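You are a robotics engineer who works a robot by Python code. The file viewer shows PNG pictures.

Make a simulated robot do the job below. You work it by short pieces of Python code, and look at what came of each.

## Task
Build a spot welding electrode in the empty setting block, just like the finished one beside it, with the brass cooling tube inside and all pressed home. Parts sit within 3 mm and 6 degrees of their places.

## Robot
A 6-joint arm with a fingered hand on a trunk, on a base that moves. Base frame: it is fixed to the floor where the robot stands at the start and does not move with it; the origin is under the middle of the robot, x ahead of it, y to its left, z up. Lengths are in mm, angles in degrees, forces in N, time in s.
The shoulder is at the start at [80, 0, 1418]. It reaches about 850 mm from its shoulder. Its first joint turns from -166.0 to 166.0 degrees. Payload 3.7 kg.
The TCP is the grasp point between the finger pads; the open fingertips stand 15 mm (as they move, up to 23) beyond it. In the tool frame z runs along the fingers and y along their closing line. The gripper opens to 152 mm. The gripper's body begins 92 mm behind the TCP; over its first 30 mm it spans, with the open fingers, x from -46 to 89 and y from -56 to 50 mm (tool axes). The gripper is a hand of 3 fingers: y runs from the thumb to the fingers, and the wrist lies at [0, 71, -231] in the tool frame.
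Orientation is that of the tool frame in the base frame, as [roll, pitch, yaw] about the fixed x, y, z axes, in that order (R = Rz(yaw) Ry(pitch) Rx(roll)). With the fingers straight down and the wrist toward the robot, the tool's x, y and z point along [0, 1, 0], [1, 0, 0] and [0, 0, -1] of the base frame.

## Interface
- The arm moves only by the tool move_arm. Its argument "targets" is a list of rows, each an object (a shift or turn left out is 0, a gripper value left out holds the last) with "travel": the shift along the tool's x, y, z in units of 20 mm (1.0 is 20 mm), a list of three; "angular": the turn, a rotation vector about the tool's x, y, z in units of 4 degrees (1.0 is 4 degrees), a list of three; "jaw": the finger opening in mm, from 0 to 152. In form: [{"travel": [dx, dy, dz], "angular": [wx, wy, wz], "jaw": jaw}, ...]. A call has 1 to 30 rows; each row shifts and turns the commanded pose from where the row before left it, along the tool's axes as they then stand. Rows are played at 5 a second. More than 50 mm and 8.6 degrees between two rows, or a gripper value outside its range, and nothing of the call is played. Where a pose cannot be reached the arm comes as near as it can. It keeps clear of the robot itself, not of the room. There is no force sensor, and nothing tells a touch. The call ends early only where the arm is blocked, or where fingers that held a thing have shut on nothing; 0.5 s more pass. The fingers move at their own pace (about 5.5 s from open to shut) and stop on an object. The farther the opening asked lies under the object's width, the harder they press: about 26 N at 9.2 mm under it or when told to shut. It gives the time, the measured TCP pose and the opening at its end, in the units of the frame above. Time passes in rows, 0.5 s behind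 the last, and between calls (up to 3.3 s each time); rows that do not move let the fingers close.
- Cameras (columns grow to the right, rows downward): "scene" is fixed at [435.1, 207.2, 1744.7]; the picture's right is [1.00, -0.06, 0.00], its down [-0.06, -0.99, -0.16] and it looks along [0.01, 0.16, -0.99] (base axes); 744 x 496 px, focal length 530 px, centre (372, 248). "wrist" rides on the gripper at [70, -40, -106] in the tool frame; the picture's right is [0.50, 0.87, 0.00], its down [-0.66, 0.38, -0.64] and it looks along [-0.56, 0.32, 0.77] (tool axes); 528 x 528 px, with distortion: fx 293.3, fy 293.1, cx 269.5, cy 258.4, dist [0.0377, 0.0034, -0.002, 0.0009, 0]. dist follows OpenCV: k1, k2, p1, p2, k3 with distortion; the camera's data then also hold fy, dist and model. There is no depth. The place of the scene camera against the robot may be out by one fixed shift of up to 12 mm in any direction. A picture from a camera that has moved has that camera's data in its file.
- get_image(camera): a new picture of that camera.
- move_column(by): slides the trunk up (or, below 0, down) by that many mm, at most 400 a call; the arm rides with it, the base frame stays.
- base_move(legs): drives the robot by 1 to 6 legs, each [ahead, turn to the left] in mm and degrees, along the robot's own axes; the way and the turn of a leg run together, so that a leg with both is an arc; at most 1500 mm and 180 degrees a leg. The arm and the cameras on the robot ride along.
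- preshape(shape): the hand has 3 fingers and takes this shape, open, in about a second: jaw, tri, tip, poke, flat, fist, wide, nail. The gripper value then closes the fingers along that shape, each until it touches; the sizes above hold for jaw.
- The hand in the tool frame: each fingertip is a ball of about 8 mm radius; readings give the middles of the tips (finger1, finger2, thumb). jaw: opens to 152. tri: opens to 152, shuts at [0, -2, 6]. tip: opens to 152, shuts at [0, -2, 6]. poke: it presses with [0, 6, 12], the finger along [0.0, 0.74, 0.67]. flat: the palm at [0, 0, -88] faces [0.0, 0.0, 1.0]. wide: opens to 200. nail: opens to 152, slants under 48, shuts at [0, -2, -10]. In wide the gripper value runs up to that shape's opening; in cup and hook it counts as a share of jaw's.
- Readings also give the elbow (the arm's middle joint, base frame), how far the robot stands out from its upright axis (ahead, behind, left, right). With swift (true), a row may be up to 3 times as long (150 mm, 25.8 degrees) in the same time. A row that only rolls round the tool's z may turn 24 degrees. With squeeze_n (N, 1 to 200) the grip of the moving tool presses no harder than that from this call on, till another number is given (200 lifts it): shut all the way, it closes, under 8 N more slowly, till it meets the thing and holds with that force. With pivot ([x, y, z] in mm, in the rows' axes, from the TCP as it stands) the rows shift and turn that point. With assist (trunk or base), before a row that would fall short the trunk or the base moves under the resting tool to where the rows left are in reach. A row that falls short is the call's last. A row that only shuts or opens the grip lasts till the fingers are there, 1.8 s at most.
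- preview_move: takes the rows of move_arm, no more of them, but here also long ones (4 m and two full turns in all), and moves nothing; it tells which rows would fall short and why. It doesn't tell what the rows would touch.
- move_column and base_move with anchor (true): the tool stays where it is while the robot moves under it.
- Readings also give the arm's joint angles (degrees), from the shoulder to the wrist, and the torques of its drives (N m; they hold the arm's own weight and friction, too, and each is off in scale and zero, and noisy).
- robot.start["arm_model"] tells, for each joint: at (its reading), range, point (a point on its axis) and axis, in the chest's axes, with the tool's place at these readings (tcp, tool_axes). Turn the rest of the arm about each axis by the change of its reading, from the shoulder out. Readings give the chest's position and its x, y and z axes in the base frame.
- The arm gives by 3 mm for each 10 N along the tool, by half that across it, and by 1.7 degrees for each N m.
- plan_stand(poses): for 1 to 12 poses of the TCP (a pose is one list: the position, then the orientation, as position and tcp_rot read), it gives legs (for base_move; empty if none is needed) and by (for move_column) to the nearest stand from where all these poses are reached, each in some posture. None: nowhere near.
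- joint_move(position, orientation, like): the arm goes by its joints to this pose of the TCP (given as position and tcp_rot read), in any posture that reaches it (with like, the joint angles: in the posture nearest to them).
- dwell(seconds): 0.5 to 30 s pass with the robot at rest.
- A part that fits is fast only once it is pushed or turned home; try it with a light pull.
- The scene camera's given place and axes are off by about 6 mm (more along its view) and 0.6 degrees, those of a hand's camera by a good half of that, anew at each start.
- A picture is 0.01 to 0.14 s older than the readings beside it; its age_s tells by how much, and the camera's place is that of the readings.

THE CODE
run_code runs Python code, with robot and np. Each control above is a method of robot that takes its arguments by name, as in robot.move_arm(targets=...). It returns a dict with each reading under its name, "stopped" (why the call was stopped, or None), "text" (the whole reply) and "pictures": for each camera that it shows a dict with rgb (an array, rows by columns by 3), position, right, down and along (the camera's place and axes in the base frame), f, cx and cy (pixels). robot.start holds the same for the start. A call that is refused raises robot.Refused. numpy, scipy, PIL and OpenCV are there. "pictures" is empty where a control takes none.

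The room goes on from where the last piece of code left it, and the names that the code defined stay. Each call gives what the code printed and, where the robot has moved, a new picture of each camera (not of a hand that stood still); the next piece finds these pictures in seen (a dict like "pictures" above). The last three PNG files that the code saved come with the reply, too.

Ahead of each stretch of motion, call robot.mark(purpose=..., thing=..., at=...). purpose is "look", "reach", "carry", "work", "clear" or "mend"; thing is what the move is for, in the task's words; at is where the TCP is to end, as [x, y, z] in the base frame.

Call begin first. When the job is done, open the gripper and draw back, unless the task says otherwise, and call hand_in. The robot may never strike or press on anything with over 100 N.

Request:
begin()

```text
The code runs in /workdir/runs/start0.
t: 0.0
position: [151.6, 475.7, 987.0]
tcp_rot: [-180.0, 0.0, 90.0]
gripper_width: 151.9
shape: jaw
fingertips: [[73.0, 42.5, 6.2], [-72.8, 42.2, 5.9], [-0.3, -83.9, 6.0]]
joint angles: [-73.1, 37.9, 0.0, 70.2, 42.6, -114.5, 89.3]
joint torques: [1.85, 17.41, 2.85, 4.79, 0.29, 0.06, -0.24]
elbow: [150.2, 228.6, 1170.4]
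trunk travel left (down, up): [-778.0, 62.0]
robot x, y, heading: [1.7, -1.3, -0.2]
stands out: [278.0, 268.0, 571.0, 304.0]
chest position: [0.4, 0.1, 1418.2]
chest axes: [[1.0, 0.0, 0.0], [0.0, 1.0, -0.0002], [0.0, 0.0002, 1.0]]
at 0 s; pictures: scene, wrist
```

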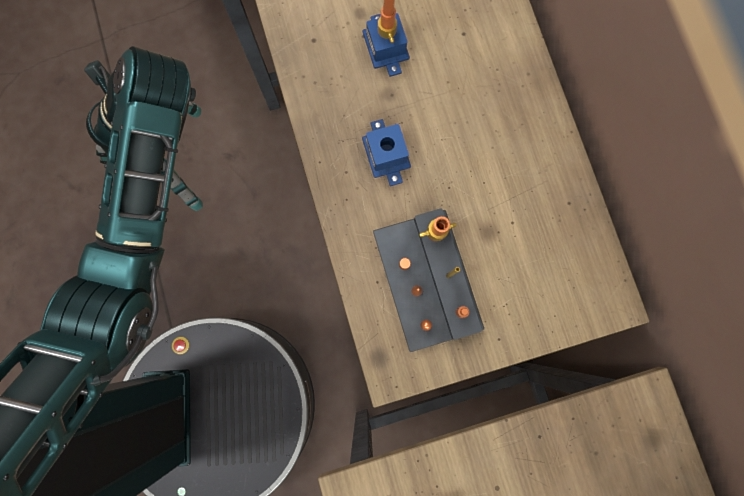

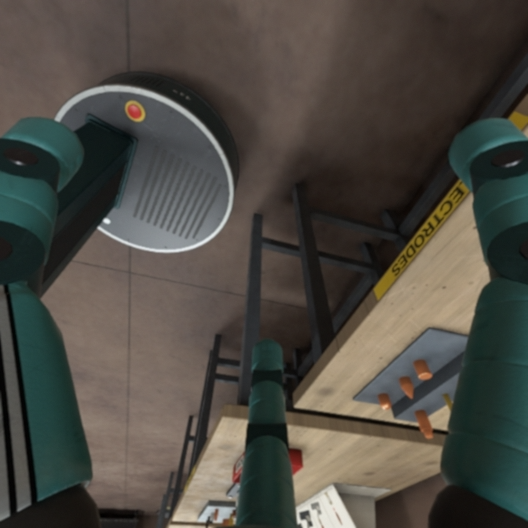

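```python
from PIL import Image
import cv2, json
s=robot.start
for k,v in s.items():
    if k not in('pictures',): print(k, v)
for c,p in s['pictures'].items():
    print(c,{k:v for k,v in p.items() if k!='rgb'})
def crop(p,box,sc,name):
    im=Image.fromarray(p['rgb'] if isinstance(p,dict) else p).crop(box)
    im=im.resize((int(im.width*sc),int(im.height*sc)),Image.BICUBIC); im.save(name)
p=s['pictures']['scene']
crop(p,(360,195,500,365),6,'a.png')
crop(p,(340,0,440,200),5,'b.png')
crop(s['pictures']['wrist'],(340,310,480,460),6,'c.png')
```

```text
stopped None
text t: 0.0
position: [151.6, 475.7, 987.0]
tcp_rot: [-180.0, 0.0, 90.0]
gripper_width: 151.9
shape: jaw
fingertips: [[73.0, 42.5, 6.2], [-72.8, 42.2, 5.9], [-0.3, -83.9, 6.0]]
joint angles: [-73.1, 37.9, 0.0, 70.2, 42.6, -114.5, 89.3]
joint torques: [1.85, 17.41, 2.85, 4.79, 0.29, 0.06, -0.24]
elbow: [150.2, 228.6, 1170.4]
trunk travel left (down, up): [-778.0, 62.0]
robot x, y, heading: [1.7, -1.3, -0.2]
stands out: [278.0, 268.0, 571.0, 304.0]
chest position: [0.4, 0.1, 1418.2]
chest axes: [[1.0, 0.0, 0.0], [0.0, 1.0, -0.0002], [0.0, 0.0002, 1.0]]
t 0.0
position [151.6, 475.7, 987.0]
tcp_rot [-180.0, 0.0, 90.0]
gripper_width 151.9
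shape jaw
fingertips [[73.0, 42.5, 6.2], [-72.8, 42.2, 5.9], [-0.3, -83.9, 6.0]]
joint angles [-73.1, 37.9, 0.0, 70.2, 42.6, -114.5, 89.3]
joint torques [1.85, 17.41, 2.85, 4.79, 0.29, 0.06, -0.24]
elbow [150.2, 228.6, 1170.4]
trunk travel left (down, up) [-778.0, 62.0]
robot x, y, heading [1.7, -1.3, -0.2]
stands out [278.0, 268.0, 571.0, 304.0]
chest position [0.4, 0.1, 1418.2]
chest axes [[1.0, 0.0, 0.0], [0.0, 1.0, -0.0002], [0.0, 0.0002, 1.0]]
arm_model {'at': [-73.15, 37.89, 0.0, 70.25, 42.56, -114.55, 89.3], 'range': [[-164.0, 164.0], [-66.0, 124.0], [0.0, 0.0], [2.0, 147.0], [-164.0, 164.0], [-115.0, 55.0], [-172.0, 172.0]], 'point': [[80.0, -0.2, 98.3], [80.0, -0.2, 0.1], [98.2, 60.0, -80.7], [148.8, 226.9, -247.7], [175.0, 313.5, -255.0], [224.1, 475.3, -199.6], [179.1, 475.3, -253.2]], 'axis': [[0.0, 0.0002, -1.0], [0.9571, -0.2899, -0.0001], [0.0, 0.0, 0.0], [0.9571, -0.2899, -0.0001], [0.2755, 0.9095, 0.3114], [0.766, -0.012, -0.6427], [-0.6428, 0.0002, -0.7661]], 'slides': [False, False, False, False, False, False, False], 'tcp': [153.4, 475.4, -430.1], 'tool_axes': [[0.0, 1.0, 0.0003], [1.0, 0.0, 0.0], [0.0, 0.0003, -1.0]]}
scene {'position': array([ 435.1,  207.2, 1744.7]), 'right': array([ 0.998 , -0.0634,  0.    ]), 'down': array([-0.0626, -0.9854, -0.1584]), 'along': array([ 0.01  ,  0.1581, -0.9874]), 'f': 530.3, 'cx': 372.0, 'cy': 248.0, 'age_s': 0.081}
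wrist {'position': array([ 112.8,  545.5, 1092. ]), 'right': array([ 8.661e-01,  4.999e-01, -2.000e-04]), 'down': array([ 0.3826, -0.6627,  0.6437]), 'along': array([ 0.3217, -0.5576, -0.7653]), 'f': 293.3, 'cx': 269.5, 'cy': 258.4, 'fy': 293.1, 'dist': array([ 0.0377,  0.0034, -0.002 ,  0.0009,  0.    ]), 'model': 'radial', 'age_s': 0.097}
at 0 s; pictures: a.png, b.png, c.png
```

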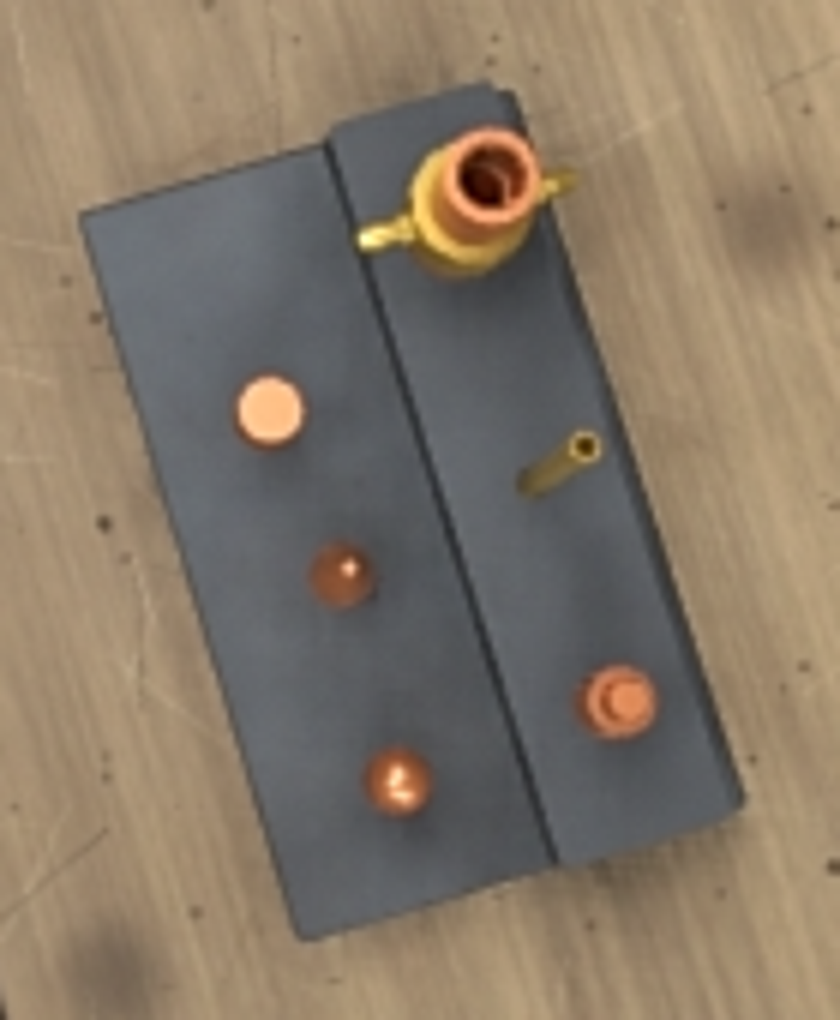

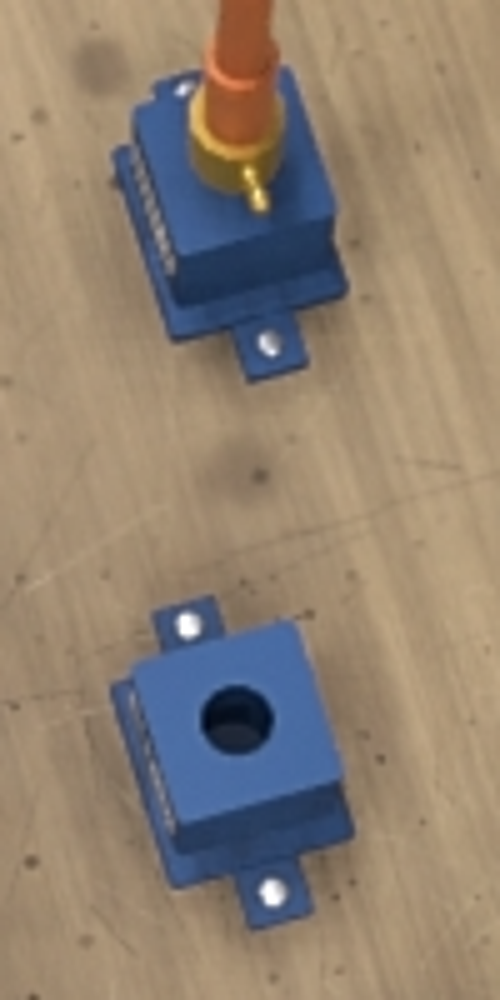

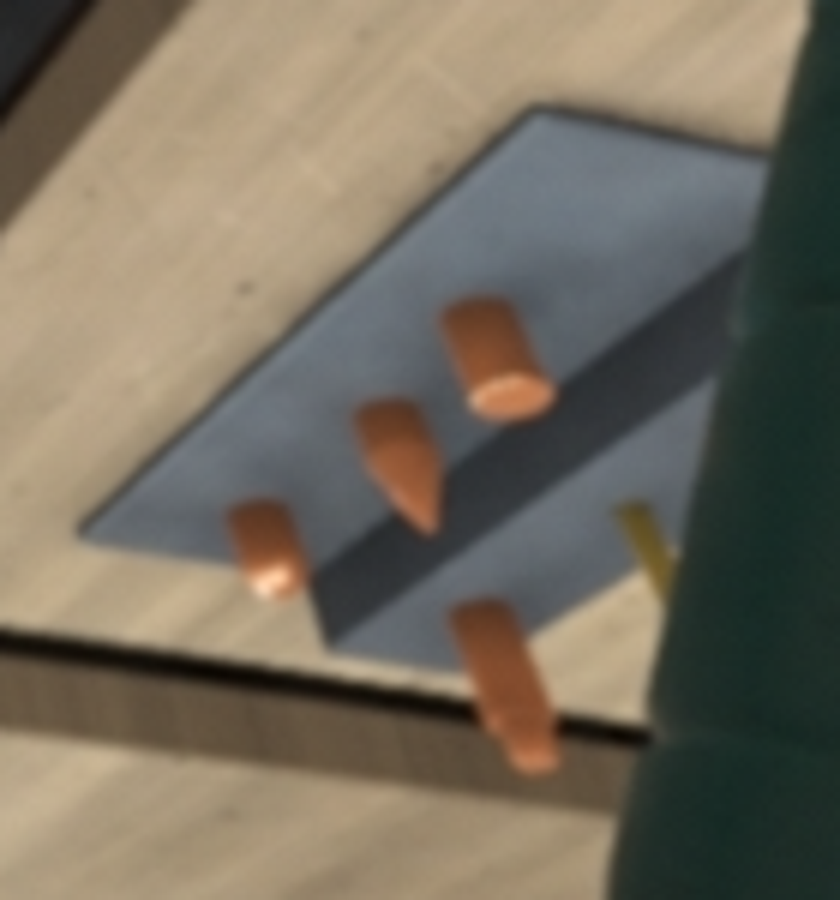

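```python
from scipy.spatial.transform import Rotation as Rot
np.set_printoptions(precision=2,suppress=True,linewidth=150)
def ray(p,u,v):
    if 'dist' in p:
        K=np.array([[p['f'],0,p['cx']],[0,p['fy'],p['cy']],[0,0,1]])
        x,y=cv2.undistortPoints(np.array([[[u,v]]],float),K,np.array(p['dist']))[0,0]
    else:
        x,y=(u-p['cx'])/p['f'],(v-p['cy'])/p['f']
    d=x*np.array(p['right'])+y*np.array(p['down'])+np.array(p['along'])
    return np.array(p['position'],float),d/np.linalg.norm(d)
def proj(p,P):
    P=np.atleast_2d(np.array(P,float))-p['position']
    C=np.stack([P@p['right'],P@p['down'],P@p['along']],1)
    x=C[:,0]/C[:,2];y=C[:,1]/C[:,2]
    if 'dist' in p:
        k1,k2,p1,p2,k3=p['dist'];r2=x*x+y*y;f=1+k1*r2+k2*r2**2+k3*r2**3
        x,y=x*f+2*p1*x*y+p2*(r2+2*x*x),y*f+p1*(r2+2*y*y)+2*p2*x*y
    return np.stack([p['f']*x+p['cx'],p.get('fy',p['f'])*y+p['cy']],1)
def tri(obs):
    A=np.zeros((3,3));b=np.zeros(3);rs=[ray(*o) for o in obs]
    for o,d in rs:
        M=np.eye(3)-np.outer(d,d);A+=M;b+=M@o
    X=np.linalg.solve(A,b)
    return X,[round(float(np.linalg.norm(np.cross(X-o,d))),1) for o,d in rs]
def onz(p,u,v,z):
    o,d=ray(p,u,v);return o+d*(z-o[2])/d[2]
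S0=s['pictures']['scene'];W0=s['pictures']['wrist']
def sa(x,y): return (S0,360+x/6-.5,195+y/6-.5)
def wc(x,y): return (W0,340+x/6-.5,310+y/6-.5)
for n,a,b in [('flat top',(270,408),(512,396)),('point top',(349,567),(432,534)),('dome top',(402,778),(278,592)),('shank top',(627,698),(533,762)),('tray c1',(82,215),(538,108)),('tray c2',(303,940),(80,532)),('step c',(558,865),(330,647)),('tube base',(528,485),(630,508))]:
    print(n,*tri([sa(*a),wc(*b)]))
print('table corner',tri([(S0,373.5,406.5),(W0,294,406)]))
```

```text
flat top [494.6  316.62 881.22] [1.7, 1.7]
point top [512.01 271.32 890.79] [1.5, 1.5]
dome top [522.12 214.09 881.45] [2.3, 2.3]
shank top [578.41 230.33 915.91] [2.3, 2.3]
tray c1 [447.08 377.98 858.14] [1.7, 1.7]
tray c2 [494.77 173.1  856.36] [1.2, 1.2]
step c [563.61 189.81 878.37] [0.4, 0.4]
tube base [563.74 291.56 879.69] [1.2, 1.2]
table corner (array([429.13,  88.76, 852.64]), [1.1, 1.1])
at 0 s; pictures: none, as the robot has not moved
```

```python
def sb(x,y): return (S0,340+x/5-.5,0+y/5-.5)
for z in (885,895,905):
    print(z,'hole',onz(*sb(237,720),z),[onz(*sb(*c),z) for c in [(133,660),(298,620),(342,780),(177,823)]])
print('base corners',[onz(*sb(*c),854) for c in [(110,685),(172,890),(355,838)]])
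print('bolts',[onz(*sb(*c),860) for c in [(188,626),(272,891),(270,343),(184,89)]])
for z in (930,950,970): print('holder top',onz(*sa(490,177),z),'tube top',onz(*sa(585,446),z))
am=s['arm_model']
AT=np.array(am['at']);PT=np.array(am['point']);AX=np.array(am['axis']);RG=np.array(am['range'])
def fk(q):
    R=np.eye(3);t=np.zeros(3);pts=[]
    for i in range(7):
        pts.append(R@PT[i]+t)
        if i==2: continue
        Ri=Rot.from_rotvec(AX[i]/np.linalg.norm(AX[i])*np.radians(q[i]-AT[i])).as_matrix()
        t=t+R@(PT[i]-Ri@PT[i]);R=R@Ri
    return R@np.array(am['tcp'])+t,R@np.array(am['tool_axes']).T,np.array(pts)
from scipy.optimize import least_squares
def Rof(rpy): return Rot.from_euler('xyz',rpy,degrees=True).as_matrix()
idx=[0,1,3,4,5,6]
def ik(P,R,q0,chest=np.array([0.4,0.1,1418.2])):
    def f(x):
        q=np.zeros(7);q[idx]=x;p,r,_=fk(q)
        return np.r_[p+chest-P,200*Rot.from_matrix(r.T@R).as_rotvec()]
    r=least_squares(f,np.clip(np.array(q0)[idx],RG[idx,0]+.01,RG[idx,1]-.01),bounds=(RG[idx,0],RG[idx,1]))
    q=np.zeros(7);q[idx]=r.x
    return q,np.linalg.norm(r.fun)
for nm,P in [('holder',[545,360,950]),('block',[470,500,980]),('blockhi',[470,500,1100]),('shank',[578,230,905])]:
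    print(nm)
    for sgn in (1,-1):
        q=AT.copy()
        for d in range(0,271,30):
            q,e=ik(np.array(P),Rof([180,0,90+sgn*d]),q);print('  ',90+sgn*d,q.round(0),round(e,1))
```

```text
885 hole [480.39 522.33 885.  ] [array([446.52, 545.89, 885.  ]), array([503.59, 556.62, 885.  ]), array([514.36, 498.93, 885.  ]), array([457.76, 487.4 , 885.  ])]
895 hole [479.87 518.67 895.  ] [array([446.38, 541.95, 895.  ]), array([502.79, 552.55, 895.  ]), array([513.43, 495.54, 895.  ]), array([457.49, 484.14, 895.  ])]
905 hole [479.34 515.   905.  ] [array([446.25, 538.01, 905.  ]), array([501.99, 548.49, 905.  ]), array([512.51, 492.15, 905.  ]), array([457.23, 480.88, 905.  ])]
base corners [array([438.28, 549.39, 854.  ]), array([455.28, 473.46, 854.  ]), array([520.18, 488.15, 854.  ])]
bolts [array([466.89, 567.02, 860.  ]), array([489.58, 469.12, 860.  ]), array([503.04, 671.33, 860.  ]), array([478.76, 771.9 , 860.  ])]
holder top [553.95 368.79 930.  ] tube top [572.44 296.76 930.  ]
holder top [551.04 364.83 950.  ] tube top [569.07 294.56 950.  ]
holder top [548.12 360.86 970.  ] tube top [565.7  292.36 970.  ]
holder
   90 [-34.  63.   0.  14.  22. -99.  33.] 52.1
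   120 [ -37.   63.    0.   13.    5. -104.    7.] 59.7
   150 [ -40.   63.    0.   13.  -13. -102.  -20.] 57.2
   180 [-43.  63.   0.  13. -28. -95. -45.] 45.3
   210 [-44.  62.   0.  13. -39. -82. -68.] 26.3
   240 [-44.  61.   0.  13. -42. -68. -91.] 4.0
   270 [ -43.   66.    0.    2.  -38.  -46. -116.] 14.0
   300 [ -39.   66.    0.    2.  -11.  -34. -164.] 24.9
   330 [ -44.   64.    0.    2.  -18.  -30. -172.] 75.7
   360 [ -49.   59.    0.    2.  -37.  -18. -172.] 148.7
   90 [-34.  63.   0.  14.  22. -99.  33.] 52.1
   60 [-32.  62.   0.  14.  34. -89.  57.] 36.1
   30 [-31.  61.   0.  14.  41. -75.  80.] 14.8
   0 [-32.  66.   0.   2.  43. -54. 100.] 5.1
   -30 [-35.  66.   0.   2.  27. -38. 137.] 21.2
   -60 [-35.  65.   0.   2.  11. -32. 172.] 41.1
   -90 [-29.  62.   0.   2.  27. -25. 172.] 114.5
   -120 [-42.  65.   0.   2. 138.  55.  91.] 26.8
   -150 [-39.  63.   0.   2. 144.  55. 110.] 84.6
   -180 [-36.  60.   0.   2. 154.  55. 131.] 132.6
block
   90 [-48.  66.   0.  14.  29. -93.  45.] 67.3
   120 [ -50.   67.    0.   14.   13. -101.   20.] 79.4
   150 [ -53.   67.    0.   13.   -5. -102.   -7.] 81.9
   180 [-55.  66.   0.  13. -22. -97. -33.] 74.1
   210 [-57.  66.   0.  13. -35. -87. -58.] 57.8
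   240 [-58.  65.   0.  13. -41. -73. -81.] 36.5
   270 [ -57.   64.    0.   13.  -39.  -57. -107.] 14.8
   300 [ -55.   67.    0.    6.  -25.  -39. -140.] 0.0
   330 [ -55.   69.    0.    2.  -11.  -31. -172.] 33.2
   360 [ -60.   65.    0.    2.  -27.  -24. -172.] 114.0
   90 [-48.  66.   0.  14.  29. -93.  45.] 67.3
   60 [-46.  65.   0.  14.  39. -81.  69.] 48.1
   30 [-46.  65.   0.  14.  42. -66.  92.] 25.9
   0 [-48.  64.   0.  14.  34. -50. 122.] 6.2
   -30 [-51.  69.   0.   2.  11. -32. 164.] 2.1
   -60 [-46.  67.   0.   2.  18. -28. 172.] 72.1
   -90 [-42.  62.   0.   2.  37. -17. 172.] 148.9
   -120 [-55.  68.   0.   2. 139.  55. 100.] 59.8
   -150 [-52.  65.   0.   2. 147.  55. 120.] 113.7
   -180 [-50.  62.   0.   2. 159.  55. 143.] 155.4
blockhi
   90 [ -47.   77.    0.   14.   30. -106.   51.] 50.0
   120 [ -50.   77.    0.   14.   14. -114.   23.] 62.9
   150 [ -53.   78.    0.   12.   -5. -115.   -8.] 65.6
   180 [ -56.   77.    0.   13.  -24. -110.  -38.] 57.3
   210 [-58.  76.   0.  13. -36. -99. -65.] 40.0
   240 [-58.  76.   0.  13. -40. -85. -89.] 17.5
   270 [ -57.   81.    0.    2.  -37.  -65. -112.] 2.9
   300 [ -55.   81.    0.    2.  -21.  -52. -147.] 18.8
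   330 [ -55.   81.    0.    2.  -10.  -47. -172.] 46.5
   360 [ -61.   78.    0.    2.  -21.  -43. -172.] 133.3
   90 [ -47.   77.    0.   14.   30. -106.   51.] 50.0
   60 [-46.  76.   0.  14.  39. -93.  76.] 29.7
   30 [-46.  76.   0.  14.  39. -78. 101.] 6.5
   0 [-48.  81.   0.   2.  31. -58. 127.] 11.7
   -30 [-51.  81.   0.   2.   8. -48. 168.] 22.3
   -60 [-46.  80.   0.   2.  15. -46. 172.] 86.9
   -90 [-41.  76.   0.   2.  29. -39. 172.] 174.0
   -120 [-53.  77.   0.   2. 145.  55.  87.] 96.6
   -150 [-50.  74.   0.   2. 151.  55. 109.] 154.2
   -180 [-49.  70.   0.   2. 161.  55. 135.] 200.4
shank
   90 [ -22.   59.    0.   14.   14. -100.   21.] 44.3
   120 [ -25.   59.    0.   13.   -3. -102.   -4.] 47.5
   150 [-29.  58.   0.  13. -20. -98. -29.] 41.0
   180 [-31.  58.   0.  13. -33. -88. -53.] 26.1
   210 [-32.  57.   0.  13. -41. -75. -75.] 5.6
   240 [-32.  61.   0.   2. -45. -54. -94.] 14.3
   270 [ -29.   61.    0.    2.  -33.  -37. -130.] 31.5
   300 [ -27.   60.    0.    2.  -10.  -29. -172.] 43.6
   330 [ -34.   57.    0.    2.  -26.  -23. -172.] 105.8
   360 [ -19.   60.    0.    2. -136.   55.  -93.] 18.1
   90 [ -22.   59.    0.   14.   14. -100.   21.] 44.3
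   60 [-19.  58.   0.  14.  29. -92.  45.] 32.1
   30 [-18.  57.   0.  14.  39. -80.  67.] 13.0
   0 [-18.  61.   0.   2.  45. -60.  85.] 6.9
   -30 [-20.  61.   0.   2.  40. -43. 115.] 26.6
   -60 [-24.  61.   0.   2.   8. -30. 168.] 36.6
   -90 [-18.  59.   0.   2.  20. -26. 172.] 82.4
   -120 [-14.  52.   0.   2.  42. -12. 172.] 147.9
   -150 [-28.  59.   0.   2. 139.  55. 105.] 52.7
   -180 [-24.  57.   0.   2. 148.  55. 124.] 103.0
at 0 s; pictures: none, as the robot has not moved
```

```python
for dz in (-120,-170,-220):
  print('dz',dz)
  ch=np.array([0.4,0.1,1418.2+dz])
  for nm,P in [('holder',[548,360,950]),('block',[479,515,970]),('blockhi',[479,515,1100]),('shank',[578,230,905]),('cap',[500,300,870])]:
    q=AT.copy();o=[]
    for y in (90,120,150,180,210,240,270,300):
        q,e=ik(np.array(P),Rof([180,0,y]),q if y>90 else [-40,50,0,60,20,-100,30],ch);o.append(f"{y}:q4 {q[3]:.0f} q6 {q[5]:.0f} e{e:.0f}")
    print('  ',nm,' | '.join(o))
print(robot.plan_stand(poses=[[548,360,950,180,0,180],[479,515,970,180,0,270],[479,515,1100,180,0,270],[578,230,905,180,0,240],[500,300,870,180,0,240]]))
```

```text
dz -120
   holder 90:q4 14 q6 -113 e33 | 120:q4 8 q6 -115 e41 | 150:q4 11 q6 -115 e38 | 180:q4 13 q6 -108 e25 | 210:q4 13 q6 -95 e5 | 240:q4 2 q6 -75 e16 | 270:q4 2 q6 -61 e37 | 300:q4 2 q6 -51 e47
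   block 90:q4 14 q6 -102 e62 | 120:q4 14 q6 -111 e75 | 150:q4 13 q6 -113 e77 | 180:q4 13 q6 -107 e69 | 210:q4 13 q6 -96 e52 | 240:q4 13 q6 -82 e30 | 270:q4 13 q6 -67 e8 | 300:q4 2 q6 -48 e6
   blockhi 90:q4 14 q6 -113 e58 | 120:q4 3 q6 -115 e74 | 150:q4 2 q6 -115 e78 | 180:q4 9 q6 -115 e66 | 210:q4 13 q6 -106 e48 | 240:q4 13 q6 -92 e25 | 270:q4 13 q6 -78 e3 | 300:q4 2 q6 -61 e11
   shank 90:q4 12 q6 -115 e17 | 120:q4 8 q6 -115 e21 | 150:q4 13 q6 -113 e14 | 180:q4 2 q6 -97 e0 | 210:q4 2 q6 -84 e22 | 240:q4 2 q6 -69 e45 | 270:q4 2 q6 -55 e63 | 300:q4 2 q6 -50 e75
   cap 90:q4 14 q6 -113 e1 | 120:q4 10 q6 -115 e8 | 150:q4 13 q6 -115 e4 | 180:q4 2 q6 -101 e7 | 210:q4 2 q6 -89 e26 | 240:q4 2 q6 -75 e49 | 270:q4 2 q6 -59 e70 | 300:q4 2 q6 -49 e81
dz -170
   holder 90:q4 8 q6 -115 e29 | 120:q4 2 q6 -115 e39 | 150:q4 3 q6 -115 e35 | 180:q4 13 q6 -113 e21 | 210:q4 13 q6 -100 e0 | 240:q4 2 q6 -80 e21 | 270:q4 2 q6 -66 e42 | 300:q4 2 q6 -57 e52
   block 90:q4 14 q6 -107 e58 | 120:q4 13 q6 -115 e72 | 150:q4 10 q6 -115 e75 | 180:q4 13 q6 -112 e66 | 210:q4 13 q6 -100 e49 | 240:q4 13 q6 -86 e26 | 270:q4 13 q6 -72 e4 | 300:q4 2 q6 -53 e10
   blockhi 90:q4 12 q6 -115 e61 | 120:q4 2 q6 -115 e80 | 150:q4 2 q6 -115 e86 | 180:q4 4 q6 -115 e71 | 210:q4 13 q6 -109 e51 | 240:q4 13 q6 -95 e28 | 270:q4 13 q6 -81 e6 | 300:q4 2 q6 -65 e8
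   shank 90:q4 2 q6 -115 e12 | 120:q4 2 q6 -115 e19 | 150:q4 6 q6 -115 e8 | 180:q4 2 q6 -103 e7 | 210:q4 2 q6 -90 e30 | 240:q4 2 q6 -75 e53 | 270:q4 2 q6 -62 e70 | 300:q4 2 q6 -57 e83
   cap 90:q4 2 q6 -112 e7 | 120:q4 2 q6 -115 e9 | 150:q4 2 q6 -115 e3 | 180:q4 2 q6 -107 e16 | 210:q4 2 q6 -95 e36 | 240:q4 2 q6 -81 e59 | 270:q4 2 q6 -66 e80 | 300:q4 2 q6 -57 e91
dz -220
   holder 90:q4 2 q6 -115 e29 | 120:q4 2 q6 -115 e50 | 150:q4 2 q6 -115 e42 | 180:q4 9 q6 -115 e19 | 210:q4 2 q6 -99 e0 | 240:q4 2 q6 -84 e23 | 270:q4 2 q6 -71 e44 | 300:q4 2 q6 -63 e54
   block 90:q4 14 q6 -111 e58 | 120:q4 6 q6 -115 e72 | 150:q4 4 q6 -115 e75 | 180:q4 12 q6 -115 e65 | 210:q4 13 q6 -104 e47 | 240:q4 13 q6 -90 e25 | 270:q4 13 q6 -76 e2 | 300:q4 2 q6 -58 e11
   blockhi 90:q4 8 q6 -115 e67 | 120:q4 2 q6 -115 e90 | 150:q4 2 q6 -115 e98 | 180:q4 2 q6 -115 e78 | 210:q4 13 q6 -112 e56 | 240:q4 13 q6 -97 e33 | 270:q4 13 q6 -84 e11 | 300:q4 2 q6 -68 e2
   shank 90:q4 2 q6 -115 e28 | 120:q4 2 q6 -115 e41 | 150:q4 2 q6 -115 e15 | 180:q4 2 q6 -108 e12 | 210:q4 2 q6 -94 e35 | 240:q4 2 q6 -80 e57 | 270:q4 2 q6 -67 e75 | 300:q4 2 q6 -63 e88
   cap 90:q4 2 q6 -115 e20 | 120:q4 2 q6 -115 e39 | 150:q4 2 q6 -115 e29 | 180:q4 2 q6 -112 e23 | 210:q4 2 q6 -100 e43 | 240:q4 2 q6 -86 e67 | 270:q4 2 q6 -72 e87 | 300:q4 2 q6 -64 e97
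{'stopped': None, 'text': 'legs: [[0.0, 76.0], [309.2, 0.0], [0.0, -46.0]]\nby: 0.0', 'legs': [[0.0, 76.0], [309.2, 0.0], [0.0, -46.0]], 'by': 0.0, 'pictures': {}}
at 0 s; pictures: scene, wrist
```

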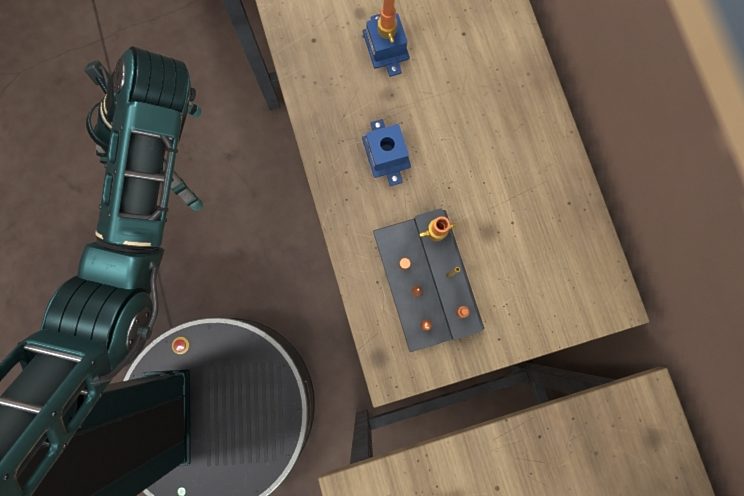

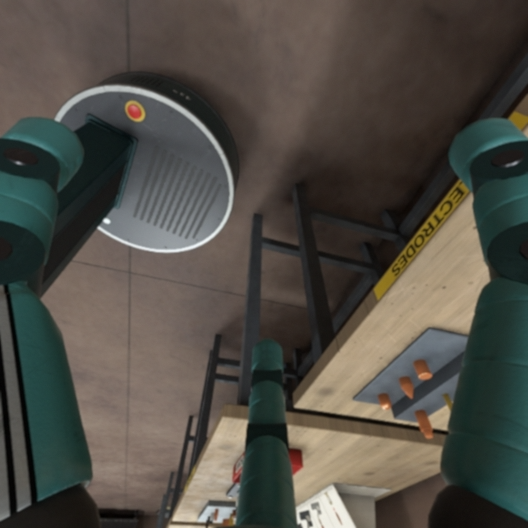

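```python
RG[3,0]=14
def ikb(P,R,q0,bx,by,hd,cz=1418.2):
    Rb=Rot.from_euler('z',hd,degrees=True).as_matrix()
    return ik(Rb.T@(np.array(P,float)-[bx,by,0]),Rb.T@R,q0,np.array([0,0,cz]))
for st in [(75,300,30,1418),(75,300,30,1470),(65,330,45,1418),(65,330,45,1470),(75,300,76,1418),(75,300,76,1470)]:
  print(st)
  for nm,P in [('holder',[548,360,950]),('holderhi',[548,360,1040]),('block',[479,515,970]),('blockhi',[479,515,1100]),('shank',[578,230,905]),('cap',[500,300,870])]:
    o=[]
    for y in (120,150,180,210,240,270,285):
        q,e=ikb(P,Rof([180,0,y]),q if y>120 else [st[2]-20,40,0,60,-10,-100,-20],*st);o.append(f"{y}:{q[3]:.0f},{q[5]:.0f},{q[6]:.0f} e{e:.0f}")
    print('  ',nm,' | '.join(o))
```

```text
(75, 300, 30, 1418)
   holder 120:14,-115,-26 e57 | 150:32,-115,-58 e64 | 180:91,-115,-96 e0 | 210:100,-99,-119 e0 | 240:107,-85,-146 e0 | 270:110,-78,-172 e14 | 285:110,-76,-172 e60
   holderhi 120:14,-115,-36 e112 | 150:14,-115,-62 e96 | 180:105,-115,-109 e45 | 210:111,-113,-131 e0 | 240:118,-102,-154 e0 | 270:121,-97,-172 e20 | 285:121,-97,-172 e65
   block 120:14,-115,-3 e92 | 150:14,-115,-34 e86 | 180:14,-115,-57 e89 | 210:102,-115,-104 e8 | 240:110,-101,-127 e0 | 270:116,-89,-153 e0 | 285:118,-85,-167 e0
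   blockhi 120:14,-115,-5 e182 | 150:14,-115,-51 e163 | 180:14,-115,-76 e139 | 210:14,-115,-94 e139 | 240:124,-115,-144 e24 | 270:129,-115,-163 e0 | 285:131,-113,-172 e1
   shank 120:39,-115,-44 e13 | 150:64,-110,-75 e0 | 180:77,-95,-101 e0 | 210:86,-79,-128 e0 | 240:92,-68,-161 e0 | 270:92,-63,-172 e63 | 285:92,-58,-172 e108
   cap 120:65,-115,-41 e50 | 150:82,-115,-69 e7 | 180:90,-101,-93 e0 | 210:98,-83,-118 e0 | 240:103,-68,-149 e0 | 270:105,-61,-172 e34 | 285:105,-57,-172 e75
(75, 300, 30, 1470)
   holder 120:21,-115,-24 e36 | 150:68,-115,-62 e23 | 180:82,-107,-88 e0 | 210:91,-91,-113 e0 | 240:98,-75,-141 e0 | 270:101,-67,-172 e11 | 285:101,-65,-172 e55
   holderhi 120:14,-115,-30 e80 | 150:14,-115,-55 e76 | 180:97,-115,-101 e20 | 210:105,-105,-124 e0 | 240:112,-92,-149 e0 | 270:115,-86,-172 e17 | 285:116,-84,-172 e63
   block 120:14,-115,-2 e58 | 150:14,-115,-29 e59 | 180:86,-115,-72 e37 | 210:94,-110,-96 e0 | 240:102,-93,-120 e0 | 270:108,-78,-149 e0 | 285:110,-74,-165 e0
   blockhi 120:14,-115,-4 e147 | 150:14,-115,-44 e133 | 180:14,-115,-68 e118 | 210:114,-115,-115 e46 | 240:119,-114,-138 e0 | 270:125,-105,-159 e0 | 285:127,-102,-170 e0
   shank 120:28,-104,-38 e0 | 150:49,-99,-67 e0 | 180:64,-86,-93 e0 | 210:75,-70,-122 e0 | 240:81,-57,-158 e0 | 270:81,-52,-172 e58 | 285:80,-47,-172 e100
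   cap 120:58,-115,-34 e7 | 150:69,-107,-61 e0 | 180:78,-92,-85 e0 | 210:87,-74,-111 e0 | 240:92,-57,-145 e0 | 270:93,-50,-172 e30 | 285:93,-46,-172 e69
(65, 330, 45, 1418)
   holder 120:14,-115,-31 e42 | 150:73,-115,-74 e36 | 180:87,-109,-99 e0 | 210:96,-94,-124 e0 | 240:103,-81,-152 e0 | 270:105,-76,-172 e34 | 285:105,-73,-172 e80
   holderhi 120:14,-115,-41 e91 | 150:14,-115,-65 e80 | 180:99,-115,-112 e25 | 210:107,-108,-135 e0 | 240:114,-98,-158 e0 | 270:116,-95,-172 e40 | 285:116,-96,-172 e85
   block 120:14,-115,-12 e90 | 150:14,-115,-41 e83 | 180:98,-115,-86 e51 | 210:104,-113,-110 e0 | 240:112,-98,-133 e0 | 270:117,-87,-160 e0 | 285:118,-84,-172 e9
   blockhi 120:14,-115,-21 e178 | 150:14,-115,-59 e154 | 180:14,-115,-81 e135 | 210:120,-115,-128 e54 | 240:125,-115,-149 e15 | 270:130,-114,-168 e0 | 285:131,-113,-172 e19
   shank 120:28,-107,-45 e0 | 150:51,-102,-75 e0 | 180:67,-88,-102 e0 | 210:78,-74,-131 e0 | 240:83,-64,-166 e0 | 270:83,-59,-172 e78 | 285:82,-54,-172 e123
   cap 120:54,-115,-44 e28 | 150:75,-111,-73 e0 | 180:85,-95,-98 e0 | 210:93,-78,-124 e0 | 240:98,-65,-157 e0 | 270:99,-59,-172 e54 | 285:99,-53,-172 e95
(65, 330, 45, 1470)
   holder 120:29,-115,-32 e23 | 150:65,-115,-66 e2 | 180:77,-101,-92 e0 | 210:87,-85,-118 e0 | 240:94,-71,-148 e0 | 270:96,-65,-172 e30 | 285:96,-62,-172 e75
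   holderhi 120:14,-115,-35 e61 | 150:28,-115,-65 e65 | 180:92,-115,-105 e0 | 210:101,-100,-129 e0 | 240:108,-89,-154 e0 | 270:110,-84,-172 e37 | 285:111,-82,-172 e84
   block 120:14,-115,-9 e56 | 150:16,-115,-35 e61 | 180:87,-115,-78 e23 | 210:96,-105,-102 e0 | 240:104,-88,-127 e0 | 270:109,-76,-157 e0 | 285:109,-73,-172 e6
   blockhi 120:14,-115,-16 e144 | 150:14,-115,-51 e126 | 180:14,-115,-73 e116 | 210:114,-115,-121 e31 | 240:121,-111,-143 e0 | 270:126,-103,-165 e0 | 285:127,-101,-172 e16
   shank 120:14,-93,-38 e14 | 150:28,-88,-64 e0 | 180:53,-79,-94 e0 | 210:66,-64,-125 e0 | 240:72,-53,-164 e0 | 270:70,-48,-172 e71 | 285:67,-41,-172 e113
   cap 120:50,-111,-39 e0 | 150:62,-101,-65 e0 | 180:73,-86,-90 e0 | 210:82,-69,-117 e0 | 240:87,-54,-154 e0 | 270:87,-48,-172 e49 | 285:86,-42,-172 e88
(75, 300, 76, 1418)
   holder 120:15,-115,-30 e26 | 150:58,-115,-68 e23 | 180:78,-107,-96 e0 | 210:89,-92,-122 e0 | 240:96,-80,-150 e0 | 270:98,-74,-172 e30 | 285:99,-72,-172 e77
   holderhi 120:14,-115,-38 e71 | 150:14,-115,-62 e61 | 180:90,-115,-109 e17 | 210:100,-106,-132 e0 | 240:107,-96,-156 e0 | 270:110,-92,-172 e35 | 285:110,-92,-172 e82
   block 120:14,-115,-11 e70 | 150:14,-115,-40 e64 | 180:89,-115,-85 e43 | 210:97,-110,-109 e0 | 240:105,-96,-133 e0 | 270:111,-85,-160 e0 | 285:112,-82,-172 e10
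   blockhi 120:14,-115,-19 e157 | 150:14,-115,-56 e132 | 180:14,-115,-79 e113 | 210:112,-115,-127 e46 | 240:118,-115,-148 e5 | 270:124,-111,-167 e0 | 285:125,-109,-172 e19
   shank 120:14,-99,-39 e11 | 150:34,-96,-69 e0 | 180:57,-86,-98 e0 | 210:70,-72,-128 e0 | 240:76,-62,-163 e0 | 270:76,-57,-172 e71 | 285:74,-52,-172 e117
   cap 120:46,-115,-40 e14 | 150:67,-109,-69 e0 | 180:78,-94,-95 e0 | 210:87,-78,-122 e0 | 240:93,-64,-155 e0 | 270:94,-59,-172 e49 | 285:93,-54,-172 e92
(75, 300, 76, 1470)
   holder 120:32,-115,-31 e6 | 150:54,-112,-62 e0 | 180:68,-99,-89 e0 | 210:80,-84,-116 e0 | 240:87,-70,-146 e0 | 270:90,-64,-172 e26 | 285:89,-61,-172 e72
   holderhi 120:14,-115,-33 e42 | 150:37,-115,-66 e46 | 180:84,-113,-102 e0 | 210:94,-98,-126 e0 | 240:101,-87,-153 e0 | 270:104,-82,-172 e32 | 285:104,-80,-172 e80
   block 120:14,-115,-9 e38 | 150:23,-115,-37 e44 | 180:78,-115,-77 e12 | 210:89,-103,-101 e0 | 240:97,-87,-127 e0 | 270:103,-74,-157 e0 | 285:104,-72,-172 e6
   blockhi 120:14,-115,-15 e123 | 150:14,-115,-49 e105 | 180:14,-115,-72 e97 | 210:107,-115,-120 e22 | 240:114,-108,-142 e0 | 270:120,-100,-164 e0 | 285:121,-99,-172 e16
   shank 120:14,-92,-37 e28 | 150:14,-81,-58 e11 | 180:38,-75,-89 e0 | 210:56,-62,-121 e0 | 240:64,-51,-160 e0 | 270:62,-45,-172 e65 | 285:53,-38,-172 e106
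   cap 120:35,-105,-34 e0 | 150:51,-98,-61 e0 | 180:65,-85,-87 e0 | 210:75,-68,-115 e0 | 240:81,-53,-151 e0 | 270:81,-47,-172 e44 | 285:80,-42,-172 e84
at 0 s; pictures: none, as the robot has not moved
```

```python
def marg(P,y,sx,sy,cz):
    az=np.degrees(np.arctan2(P[1]-sy,P[0]-sx))
    q,e=ikb(P,Rof([180,0,y]),[-az-10,30,0,70,-30,-90,np.clip(-(y-90-az),-170,170)],sx-80,sy,0,cz)
    if e>0.5: return -e
    return min(q[5]+115,172+q[6],(q[3]-20)/2)
res=[]
for cz in (1418,1475):
  for sx in (20,50,80,110):
    for sy in (200,240,280,320,360):
        best=max((min(marg([548,360,940],Y,sx,sy,cz),marg([548,360,1030],Y,sx,sy,cz),marg([479,515,960],Y+90,sx,sy,cz),marg([479,515,1040],Y+90,sx,sy,cz)),Y) for Y in (170,185,200))
        b2=max((min(marg([479,515,1120],Y,sx,sy,cz),marg([479,515,1000],Y,sx,sy,cz)),Y) for Y in (240,255,270))
        b3=max((min(marg([578,230,900],Y,sx,sy,cz),marg([510,270,870],Y,sx,sy,cz)),Y) for Y in (210,225,240))
        res.append((round(min(best[0],b2[0],b3[0]),1),cz,sx,sy,np.round(best),np.round(b2),np.round(b3)))
for cz in (1418,1475):
    for r in sorted([r for r in res if r[1]==cz],key=lambda r:-r[0])[:9]: print(r)
```

```text
(np.float64(6.7), 1418, 20, 320, array([  7., 185.]), array([ 10., 255.]), array([ 15., 240.]))
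(np.float64(6.2), 1418, 50, 200, array([  6., 200.]), array([ 15., 270.]), array([ 22., 240.]))
(np.float64(5.8), 1418, 20, 280, array([  6., 185.]), array([ 13., 270.]), array([ 16., 240.]))
(np.float64(4.3), 1418, 20, 360, array([  4., 185.]), array([  9., 255.]), array([ 13., 240.]))
(np.float64(3.9), 1418, 50, 240, array([  4., 200.]), array([ 12., 270.]), array([ 22., 240.]))
(np.float64(3.7), 1418, 50, 360, array([  4., 185.]), array([  5., 270.]), array([ 19., 225.]))
(np.float64(2.7), 1418, 20, 240, array([  3., 200.]), array([ 17., 270.]), array([ 16., 240.]))
(np.float64(2.0), 1418, 80, 240, array([  2., 200.]), array([  8., 270.]), array([ 27., 240.]))
(np.float64(1.8), 1418, 50, 320, array([  2., 185.]), array([  8., 270.]), array([ 20., 225.]))
(np.float64(9.5), 1475, 50, 320, array([ 10., 185.]), array([ 14., 255.]), array([ 13., 240.]))
(np.float64(9.1), 1475, 80, 200, array([  9., 200.]), array([ 19., 270.]), array([ 20., 240.]))
(np.float64(7.4), 1475, 80, 360, array([  7., 185.]), array([ 10., 255.]), array([ 17., 225.]))
(np.float64(7.2), 1475, 80, 240, array([  7., 200.]), array([ 17., 270.]), array([ 20., 240.]))
(np.float64(7.1), 1475, 50, 360, array([  7., 185.]), array([ 14., 255.]), array([ 11., 240.]))
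(np.float64(6.8), 1475, 50, 280, array([  7., 185.]), array([ 16., 270.]), array([ 14., 240.]))
(np.float64(5.7), 1475, 110, 240, array([  6., 200.]), array([ 14., 270.]), array([ 25., 240.]))
(np.float64(5.6), 1475, 50, 240, array([  6., 200.]), array([ 21., 270.]), array([ 14., 240.]))
(np.float64(5.2), 1475, 80, 320, array([  5., 185.]), array([ 13., 270.]), array([ 20., 240.]))
at 0 s; pictures: none, as the robot has not moved
```

```python
CP=np.array([70,-40,-106.]);CR=np.array([[0.5,0.866,0],[-0.6627,0.3826,-0.6437],[-0.5576,0.3217,0.7653]])
def vcam(P,R):
    d={k:W0[k] for k in('f','fy','cx','cy','dist')}
    d.update(position=np.array(P)+R@CP,right=R@CR[0],down=R@CR[1],along=R@CR[2]);return d
def Rt(yaw,tilt=0,az=0):
    # fingers lean outward toward azimuth az
    ax=np.array([np.sin(np.radians(az)),-np.cos(np.radians(az)),0])
    return Rot.from_rotvec(ax*np.radians(tilt)).as_matrix()@Rof([180,0,yaw])
cz=1473
for P in ([400,470,1060],[420,480,1050],[430,500,1060]):
 for yaw in (195,210):
  for tilt in (10,15,20,25):
    R=Rt(yaw,tilt,50);o=[]
    q=[-50,40,0,60,-30,-100,-70]
    for st in [(0,0,0),(0,0,80),(18,100,80),(35,201,80)]:
        q=np.array(q,float);q[0]=st[2]-50
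        q,e=ikb(P,R,q,*st,cz);o.append(f"{q[3]:.0f},{q[5]:.0f},{q[6]:.0f} e{e:.0f}")
    print(P,yaw,tilt,' | '.join(o),proj(vcam(P,R),[[491,721,855],[491,721,1040],[479,515,905]]).round(0).tolist())
```

```text
[400, 470, 1060] 195 10 24,-106,-44 e0 | 50,-113,-61 e0 | 85,-115,-78 e31 | 109,-115,-90 e34 [[341.0, 252.0], [369.0, 376.0], [243.0, 191.0]]
[400, 470, 1060] 195 15 44,-111,-47 e0 | 61,-113,-61 e0 | 92,-115,-76 e22 | 113,-115,-88 e25 [[340.0, 234.0], [365.0, 356.0], [241.0, 175.0]]
[400, 470, 1060] 195 20 55,-112,-47 e0 | 69,-112,-60 e0 | 97,-115,-73 e13 | 116,-115,-85 e14 [[339.0, 215.0], [362.0, 337.0], [239.0, 159.0]]
[400, 470, 1060] 195 25 64,-111,-46 e0 | 75,-110,-59 e0 | 101,-115,-71 e3 | 119,-115,-83 e4 [[338.0, 196.0], [359.0, 319.0], [237.0, 142.0]]
[400, 470, 1060] 210 10 39,-106,-61 e0 | 58,-107,-75 e0 | 90,-115,-90 e1 | 111,-115,-103 e5 [[303.0, 263.0], [310.0, 385.0], [228.0, 183.0]]
[400, 470, 1060] 210 15 52,-107,-61 e0 | 67,-107,-75 e0 | 95,-113,-88 e0 | 115,-114,-100 e0 [[306.0, 245.0], [310.0, 365.0], [230.0, 167.0]]
[400, 470, 1060] 210 20 61,-107,-61 e0 | 74,-105,-73 e0 | 100,-110,-86 e0 | 118,-110,-97 e0 [[308.0, 227.0], [310.0, 347.0], [231.0, 150.0]]
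[400, 470, 1060] 210 25 68,-105,-59 e0 | 79,-103,-71 e0 | 104,-107,-83 e0 | 121,-107,-94 e0 [[312.0, 209.0], [310.0, 329.0], [233.0, 133.0]]
[420, 480, 1050] 195 10 14,-98,-41 e12 | 32,-104,-56 e0 | 76,-115,-75 e14 | 101,-115,-88 e23 [[350.0, 248.0], [384.0, 379.0], [249.0, 179.0]]
[420, 480, 1050] 195 15 19,-98,-40 e0 | 48,-106,-57 e0 | 83,-115,-73 e7 | 106,-115,-86 e14 [[349.0, 230.0], [379.0, 359.0], [247.0, 164.0]]
[420, 480, 1050] 195 20 42,-105,-44 e0 | 58,-106,-57 e0 | 89,-115,-71 e0 | 109,-115,-84 e5 [[348.0, 211.0], [375.0, 341.0], [245.0, 148.0]]
[420, 480, 1050] 195 25 53,-105,-44 e0 | 66,-105,-56 e0 | 94,-112,-69 e0 | 113,-113,-81 e0 [[348.0, 192.0], [372.0, 323.0], [243.0, 131.0]]
[420, 480, 1050] 210 10 14,-92,-53 e4 | 45,-101,-71 e0 | 82,-111,-88 e0 | 104,-113,-100 e0 [[313.0, 260.0], [324.0, 389.0], [238.0, 172.0]]
[420, 480, 1050] 210 15 37,-99,-57 e0 | 56,-101,-71 e0 | 88,-109,-86 e0 | 108,-111,-98 e0 [[315.0, 243.0], [323.0, 370.0], [240.0, 157.0]]
[420, 480, 1050] 210 20 50,-101,-57 e0 | 64,-100,-70 e0 | 93,-107,-84 e0 | 112,-107,-95 e0 [[318.0, 226.0], [322.0, 352.0], [241.0, 141.0]]
[420, 480, 1050] 210 25 58,-100,-57 e0 | 71,-98,-69 e0 | 97,-103,-81 e0 | 116,-103,-92 e0 [[322.0, 208.0], [322.0, 335.0], [243.0, 124.0]]
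[430, 500, 1060] 195 10 14,-96,-41 e24 | 14,-95,-50 e6 | 69,-115,-73 e10 | 97,-115,-87 e26 [[346.0, 233.0], [380.0, 362.0], [240.0, 152.0]]
[430, 500, 1060] 195 15 14,-94,-39 e12 | 34,-101,-53 e0 | 78,-115,-72 e5 | 102,-115,-85 e17 [[346.0, 214.0], [376.0, 344.0], [237.0, 136.0]]
[430, 500, 1060] 195 20 19,-95,-38 e0 | 49,-103,-55 e0 | 84,-114,-70 e0 | 106,-115,-83 e8 [[345.0, 196.0], [373.0, 326.0], [235.0, 119.0]]
[430, 500, 1060] 195 25 42,-101,-41 e0 | 59,-103,-54 e0 | 89,-112,-68 e0 | 110,-114,-80 e0 [[345.0, 177.0], [370.0, 309.0], [232.0, 100.0]]
[430, 500, 1060] 210 10 14,-91,-53 e16 | 28,-94,-66 e0 | 76,-111,-86 e0 | 100,-114,-99 e0 [[313.0, 245.0], [324.0, 373.0], [235.0, 144.0]]
[430, 500, 1060] 210 15 14,-89,-50 e4 | 46,-98,-68 e0 | 83,-109,-84 e0 | 105,-111,-97 e0 [[316.0, 228.0], [324.0, 355.0], [237.0, 127.0]]
[430, 500, 1060] 210 20 36,-96,-54 e0 | 56,-98,-68 e0 | 88,-106,-82 e0 | 109,-108,-94 e0 [[319.0, 211.0], [323.0, 338.0], [238.0, 109.0]]
[430, 500, 1060] 210 25 49,-97,-54 e0 | 64,-97,-67 e0 | 93,-104,-80 e0 | 113,-105,-91 e0 [[323.0, 193.0], [323.0, 322.0], [240.0, 90.0]]
at 0 s; pictures: none, as the robot has not moved
```

```python
class C: pass
cmd=C();cmd.P=np.array(s['position'],float);cmd.R=Rof(s['tcp_rot'])
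LOG=[];PICS={'start':dict(W0,tcp=np.array(s['position']),R=Rof(s['tcp_rot']),tips=np.array(s['fingertips']))}
def rows_from(poses,jaws=None):
    P,R=cmd.P.copy(),cmd.R.copy();rows=[]
    for i,(p,r) in enumerate(poses):
        row={'travel':(R.T@(p-P)/20).tolist(),'angular':(np.degrees(Rot.from_matrix(R.T@r).as_rotvec())/4).tolist()}
        j=jaws[i] if isinstance(jaws,(list,tuple)) else jaws
        if j is not None: row['jaw']=float(j)
        rows.append(row);P,R=np.array(p),r
    return rows
def mx(rows): return max(np.linalg.norm(r['travel'])*20 for r in rows),max(np.linalg.norm(r['angular'])*4 for r in rows)
def report(r,name=None):
    global last
    last=r;Pm=np.array(r['position']);Rm=Rof(r['tcp_rot'])
    print('t',r['t'],'stopped',r['stopped'],'pos',Pm,'rot',r['tcp_rot'],'meas-cmd',Pm-cmd.P,np.degrees(Rot.from_matrix(Rm@cmd.R.T).as_rotvec()),'w',r['gripper_width'])
    print('   q',r['joint angles'],'tau',r['joint torques'],'chest',r['chest position'],'tips',r['fingertips'])
    LOG.append((name,r,cmd.P.copy(),cmd.R.copy()))
    if name and 'wrist' in r['pictures']:
        PICS[name]=dict(r['pictures']['wrist'],tcp=Pm,R=Rm,tips=np.array(r['fingertips']),cP=cmd.P.copy(),cR=cmd.R.copy())
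def play(poses,jaws=None,name=None,**kw):
    rows=rows_from(poses,jaws)
    r=robot.move_arm(targets=rows,**kw)
    cmd.P,cmd.R=np.array(poses[-1][0],float),poses[-1][1]
    report(r,name)
    if r['stopped']: print(r['text'])
    return r
def ease(n):
    t=np.arange(1,n+1)/n
    a=0.25
    v=1/(1-a)
    return np.where(t<a,v*t*t/(2*a),np.where(t>1-a,1-v*(1-t)**2/(2*a),v*(t-a/2)))
PL=np.array([420,480,1050.]);RL=Rt(205,17,50)
q1,e=ikb(PL,RL,[-50,40,0,50,-30,-100,-60],0.4,0.1,0,1473.2);print(q1,e)
def jpath(q0,q1,P0,R0,P1,R1,n,ch,Rb=np.eye(3)):
    def F(q):
        p,r,_=fk(q);return Rb@p+ch,Rb@r
    (a,ra),(b,rb)=F(q0),F(q1)
    w0=Rot.from_matrix(R0@ra.T).as_rotvec();w1=Rot.from_matrix(R1@rb.T).as_rotvec()
    out=[]
    for t in ease(n):
        p,r=F(q0+(q1-q0)*t)
        out.append((p+(P0-a)*(1-t)+(P1-b)*t,Rot.from_matrix(Rot.from_rotvec(w0*(1-t)+w1*t).as_matrix()@r).as_matrix()))
    return out
ps=jpath(AT,q1,cmd.P+[0,0,55],cmd.R,PL,RL,22,np.array([.4,.1,1473.2]))
for p,r in ps: print(p,Rot.from_matrix(r).as_euler('xyz',degrees=True))
cmd.P=cmd.P+[0,0,55];print(mx(rows_from(ps)));cmd.P=cmd.P-[0,0,55]
```

```text
[ -61.62   53.6     0.     39.73  -35.1  -101.49  -52.55] 1.6232284709841413e-13
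[ 153.74  476.97 1041.55] [179.63  -0.36  90.36]
[ 160.17  480.72 1040.29] [178.51  -1.4   91.47]
[ 170.87  486.75 1038.49] [176.58  -2.99  93.46]
[ 185.77  494.71 1036.55] [173.77  -4.92  96.5 ]
[ 204.64  504.1  1034.97] [170.01  -6.84 100.82]
[ 226.52  514.07 1034.27] [165.44  -8.26 106.5 ]
[ 247.91  522.82 1034.63] [160.86  -8.68 112.78]
[ 268.08  530.07 1035.77] [156.62  -8.08 119.37]
[ 286.9   535.76 1037.4 ] [152.94  -6.54 126.12]
[ 304.32  539.81 1039.24] [150.03  -4.18 132.96]
[ 320.36  542.12 1041.05] [148.05  -1.19 139.85]
[ 335.1   542.57 1042.62] [147.13   2.2  146.81]
[ 348.7   541.04 1043.87] [147.34   5.77 153.92]
[ 361.32  537.39 1044.75] [148.74   9.24 161.26]
[ 373.18  531.5  1045.34] [151.33  12.34 168.92]
[ 384.51  523.26 1045.8 ] [155.05  14.8  176.93]
[ 395.26  512.89 1046.37] [ 159.64   16.32 -174.97]
[ 404.15  502.44 1047.16] [ 164.06   16.75 -168.07]
[ 411.06  493.22 1048.12] [ 167.74   16.5  -162.72]
[ 416.02  486.06 1049.06] [ 170.45   15.98 -158.95]
[ 419.    481.54 1049.75] [ 172.09   15.54 -156.73]
[ 420.  480. 1050.] [ 172.64   15.37 -155.99]
(np.float64(24.052339829270455), np.float64(8.361642515687587))
at 0 s; pictures: none, as the robot has not moved
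```

```python
robot.mark(purpose="reach",thing="electrode holder (passing the finished electrode on the way)",at=PL.tolist())
r=robot.move_column(by=55);cmd.P=cmd.P+[0,0,55];report(r)
ps=jpath(AT,q1,cmd.P,cmd.R,PL,RL,22,np.array([.4,.1,1473.2]))
pv=robot.preview_move(targets=rows_from(ps));print(pv['text'])
```

```text
t 1.3 stopped None pos [ 154.2  476.1 1041.7] rot [-180.0, 0.0, 90.0] meas-cmd [ 2.6  0.4 -0.3] [0. 0. 0.] w 151.9
   q [-73.1, 37.9, 0.0, 70.2, 42.6, -114.5, 89.3] tau [1.32, 17.57, 3.18, 5.29, 0.4, -0.01, -0.36] chest [-0.0, 0.7, 1472.9] tips [[73.0, 42.5, 6.2], [-72.8, 42.2, 5.9], [-0.3, -83.9, 6.0]]
every row is in reach
fingertips at the last pose, as now bent (base frame): [[341.0, 490.0, 1031.0], [469.0, 547.0, 1069.0], [460.0, 406.0, 1034.0]]
at 1 s; pictures: scene, wrist
```

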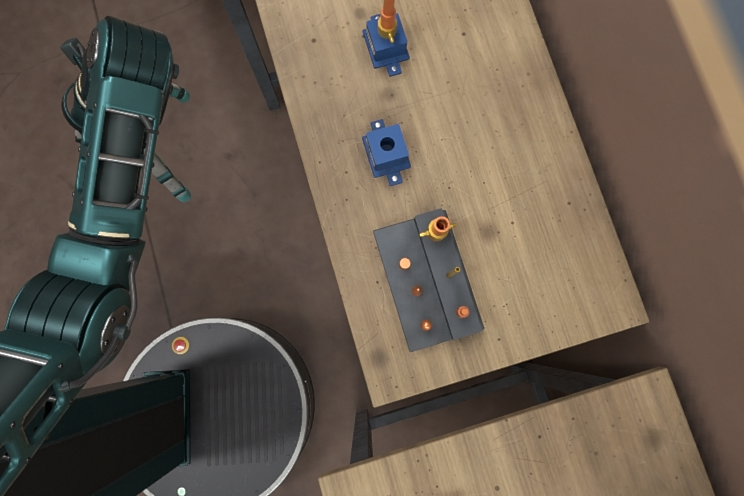

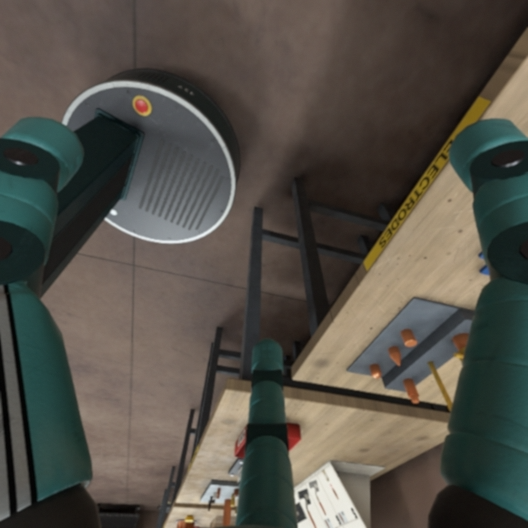

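```python
w=seen['wrist'];PICS['up']=dict(w);print(w['position'],w['right'],w['down'],w['along'])
r=play(ps,name='look1')
w=PICS['look1'];print(w['position'],w['R'].T@(w['position']-w['tcp']))
def show(p,box,sc,name,rot=True):
    im=Image.fromarray(p['rgb']).crop(box);im=im.resize((int(im.width*sc),int(im.height*sc)),Image.BICUBIC)
    if rot: im=im.rotate(180)
    im.save(name)
show(w,(260,180,420,400),5,'a.png')
```

```text
[ 112.9  544.8 1147.2] [0.87 0.5  0.  ] [ 0.38 -0.66  0.64] [ 0.32 -0.56 -0.77]
t 5.8 stopped None pos [ 423.2  480.4 1051.5] rot [172.4, 15.5, -156.0] meas-cmd [3.2 0.4 1.5] [ 0.26 -0.03  0.06] w 151.9
   q [-61.4, 53.6, 0.0, 40.3, -35.0, -101.7, -53.0] tau [1.81, 20.44, 3.32, 5.13, -0.84, 0.14, -0.22] chest [0.1, 0.6, 1472.9] tips [[73.0, 42.5, 6.2], [-72.8, 42.2, 5.9], [-0.3, -83.9, 6.0]]
Traceback (most recent call last):
  File "code10", line 4, in <module>
    w=PICS['look1'];print(w['position'],w['R'].T@(w['position']-w['tcp']))
      ~~~~^^^^^^^^^
KeyError: 'look1'
at 6 s; pictures: scene, wrist
```

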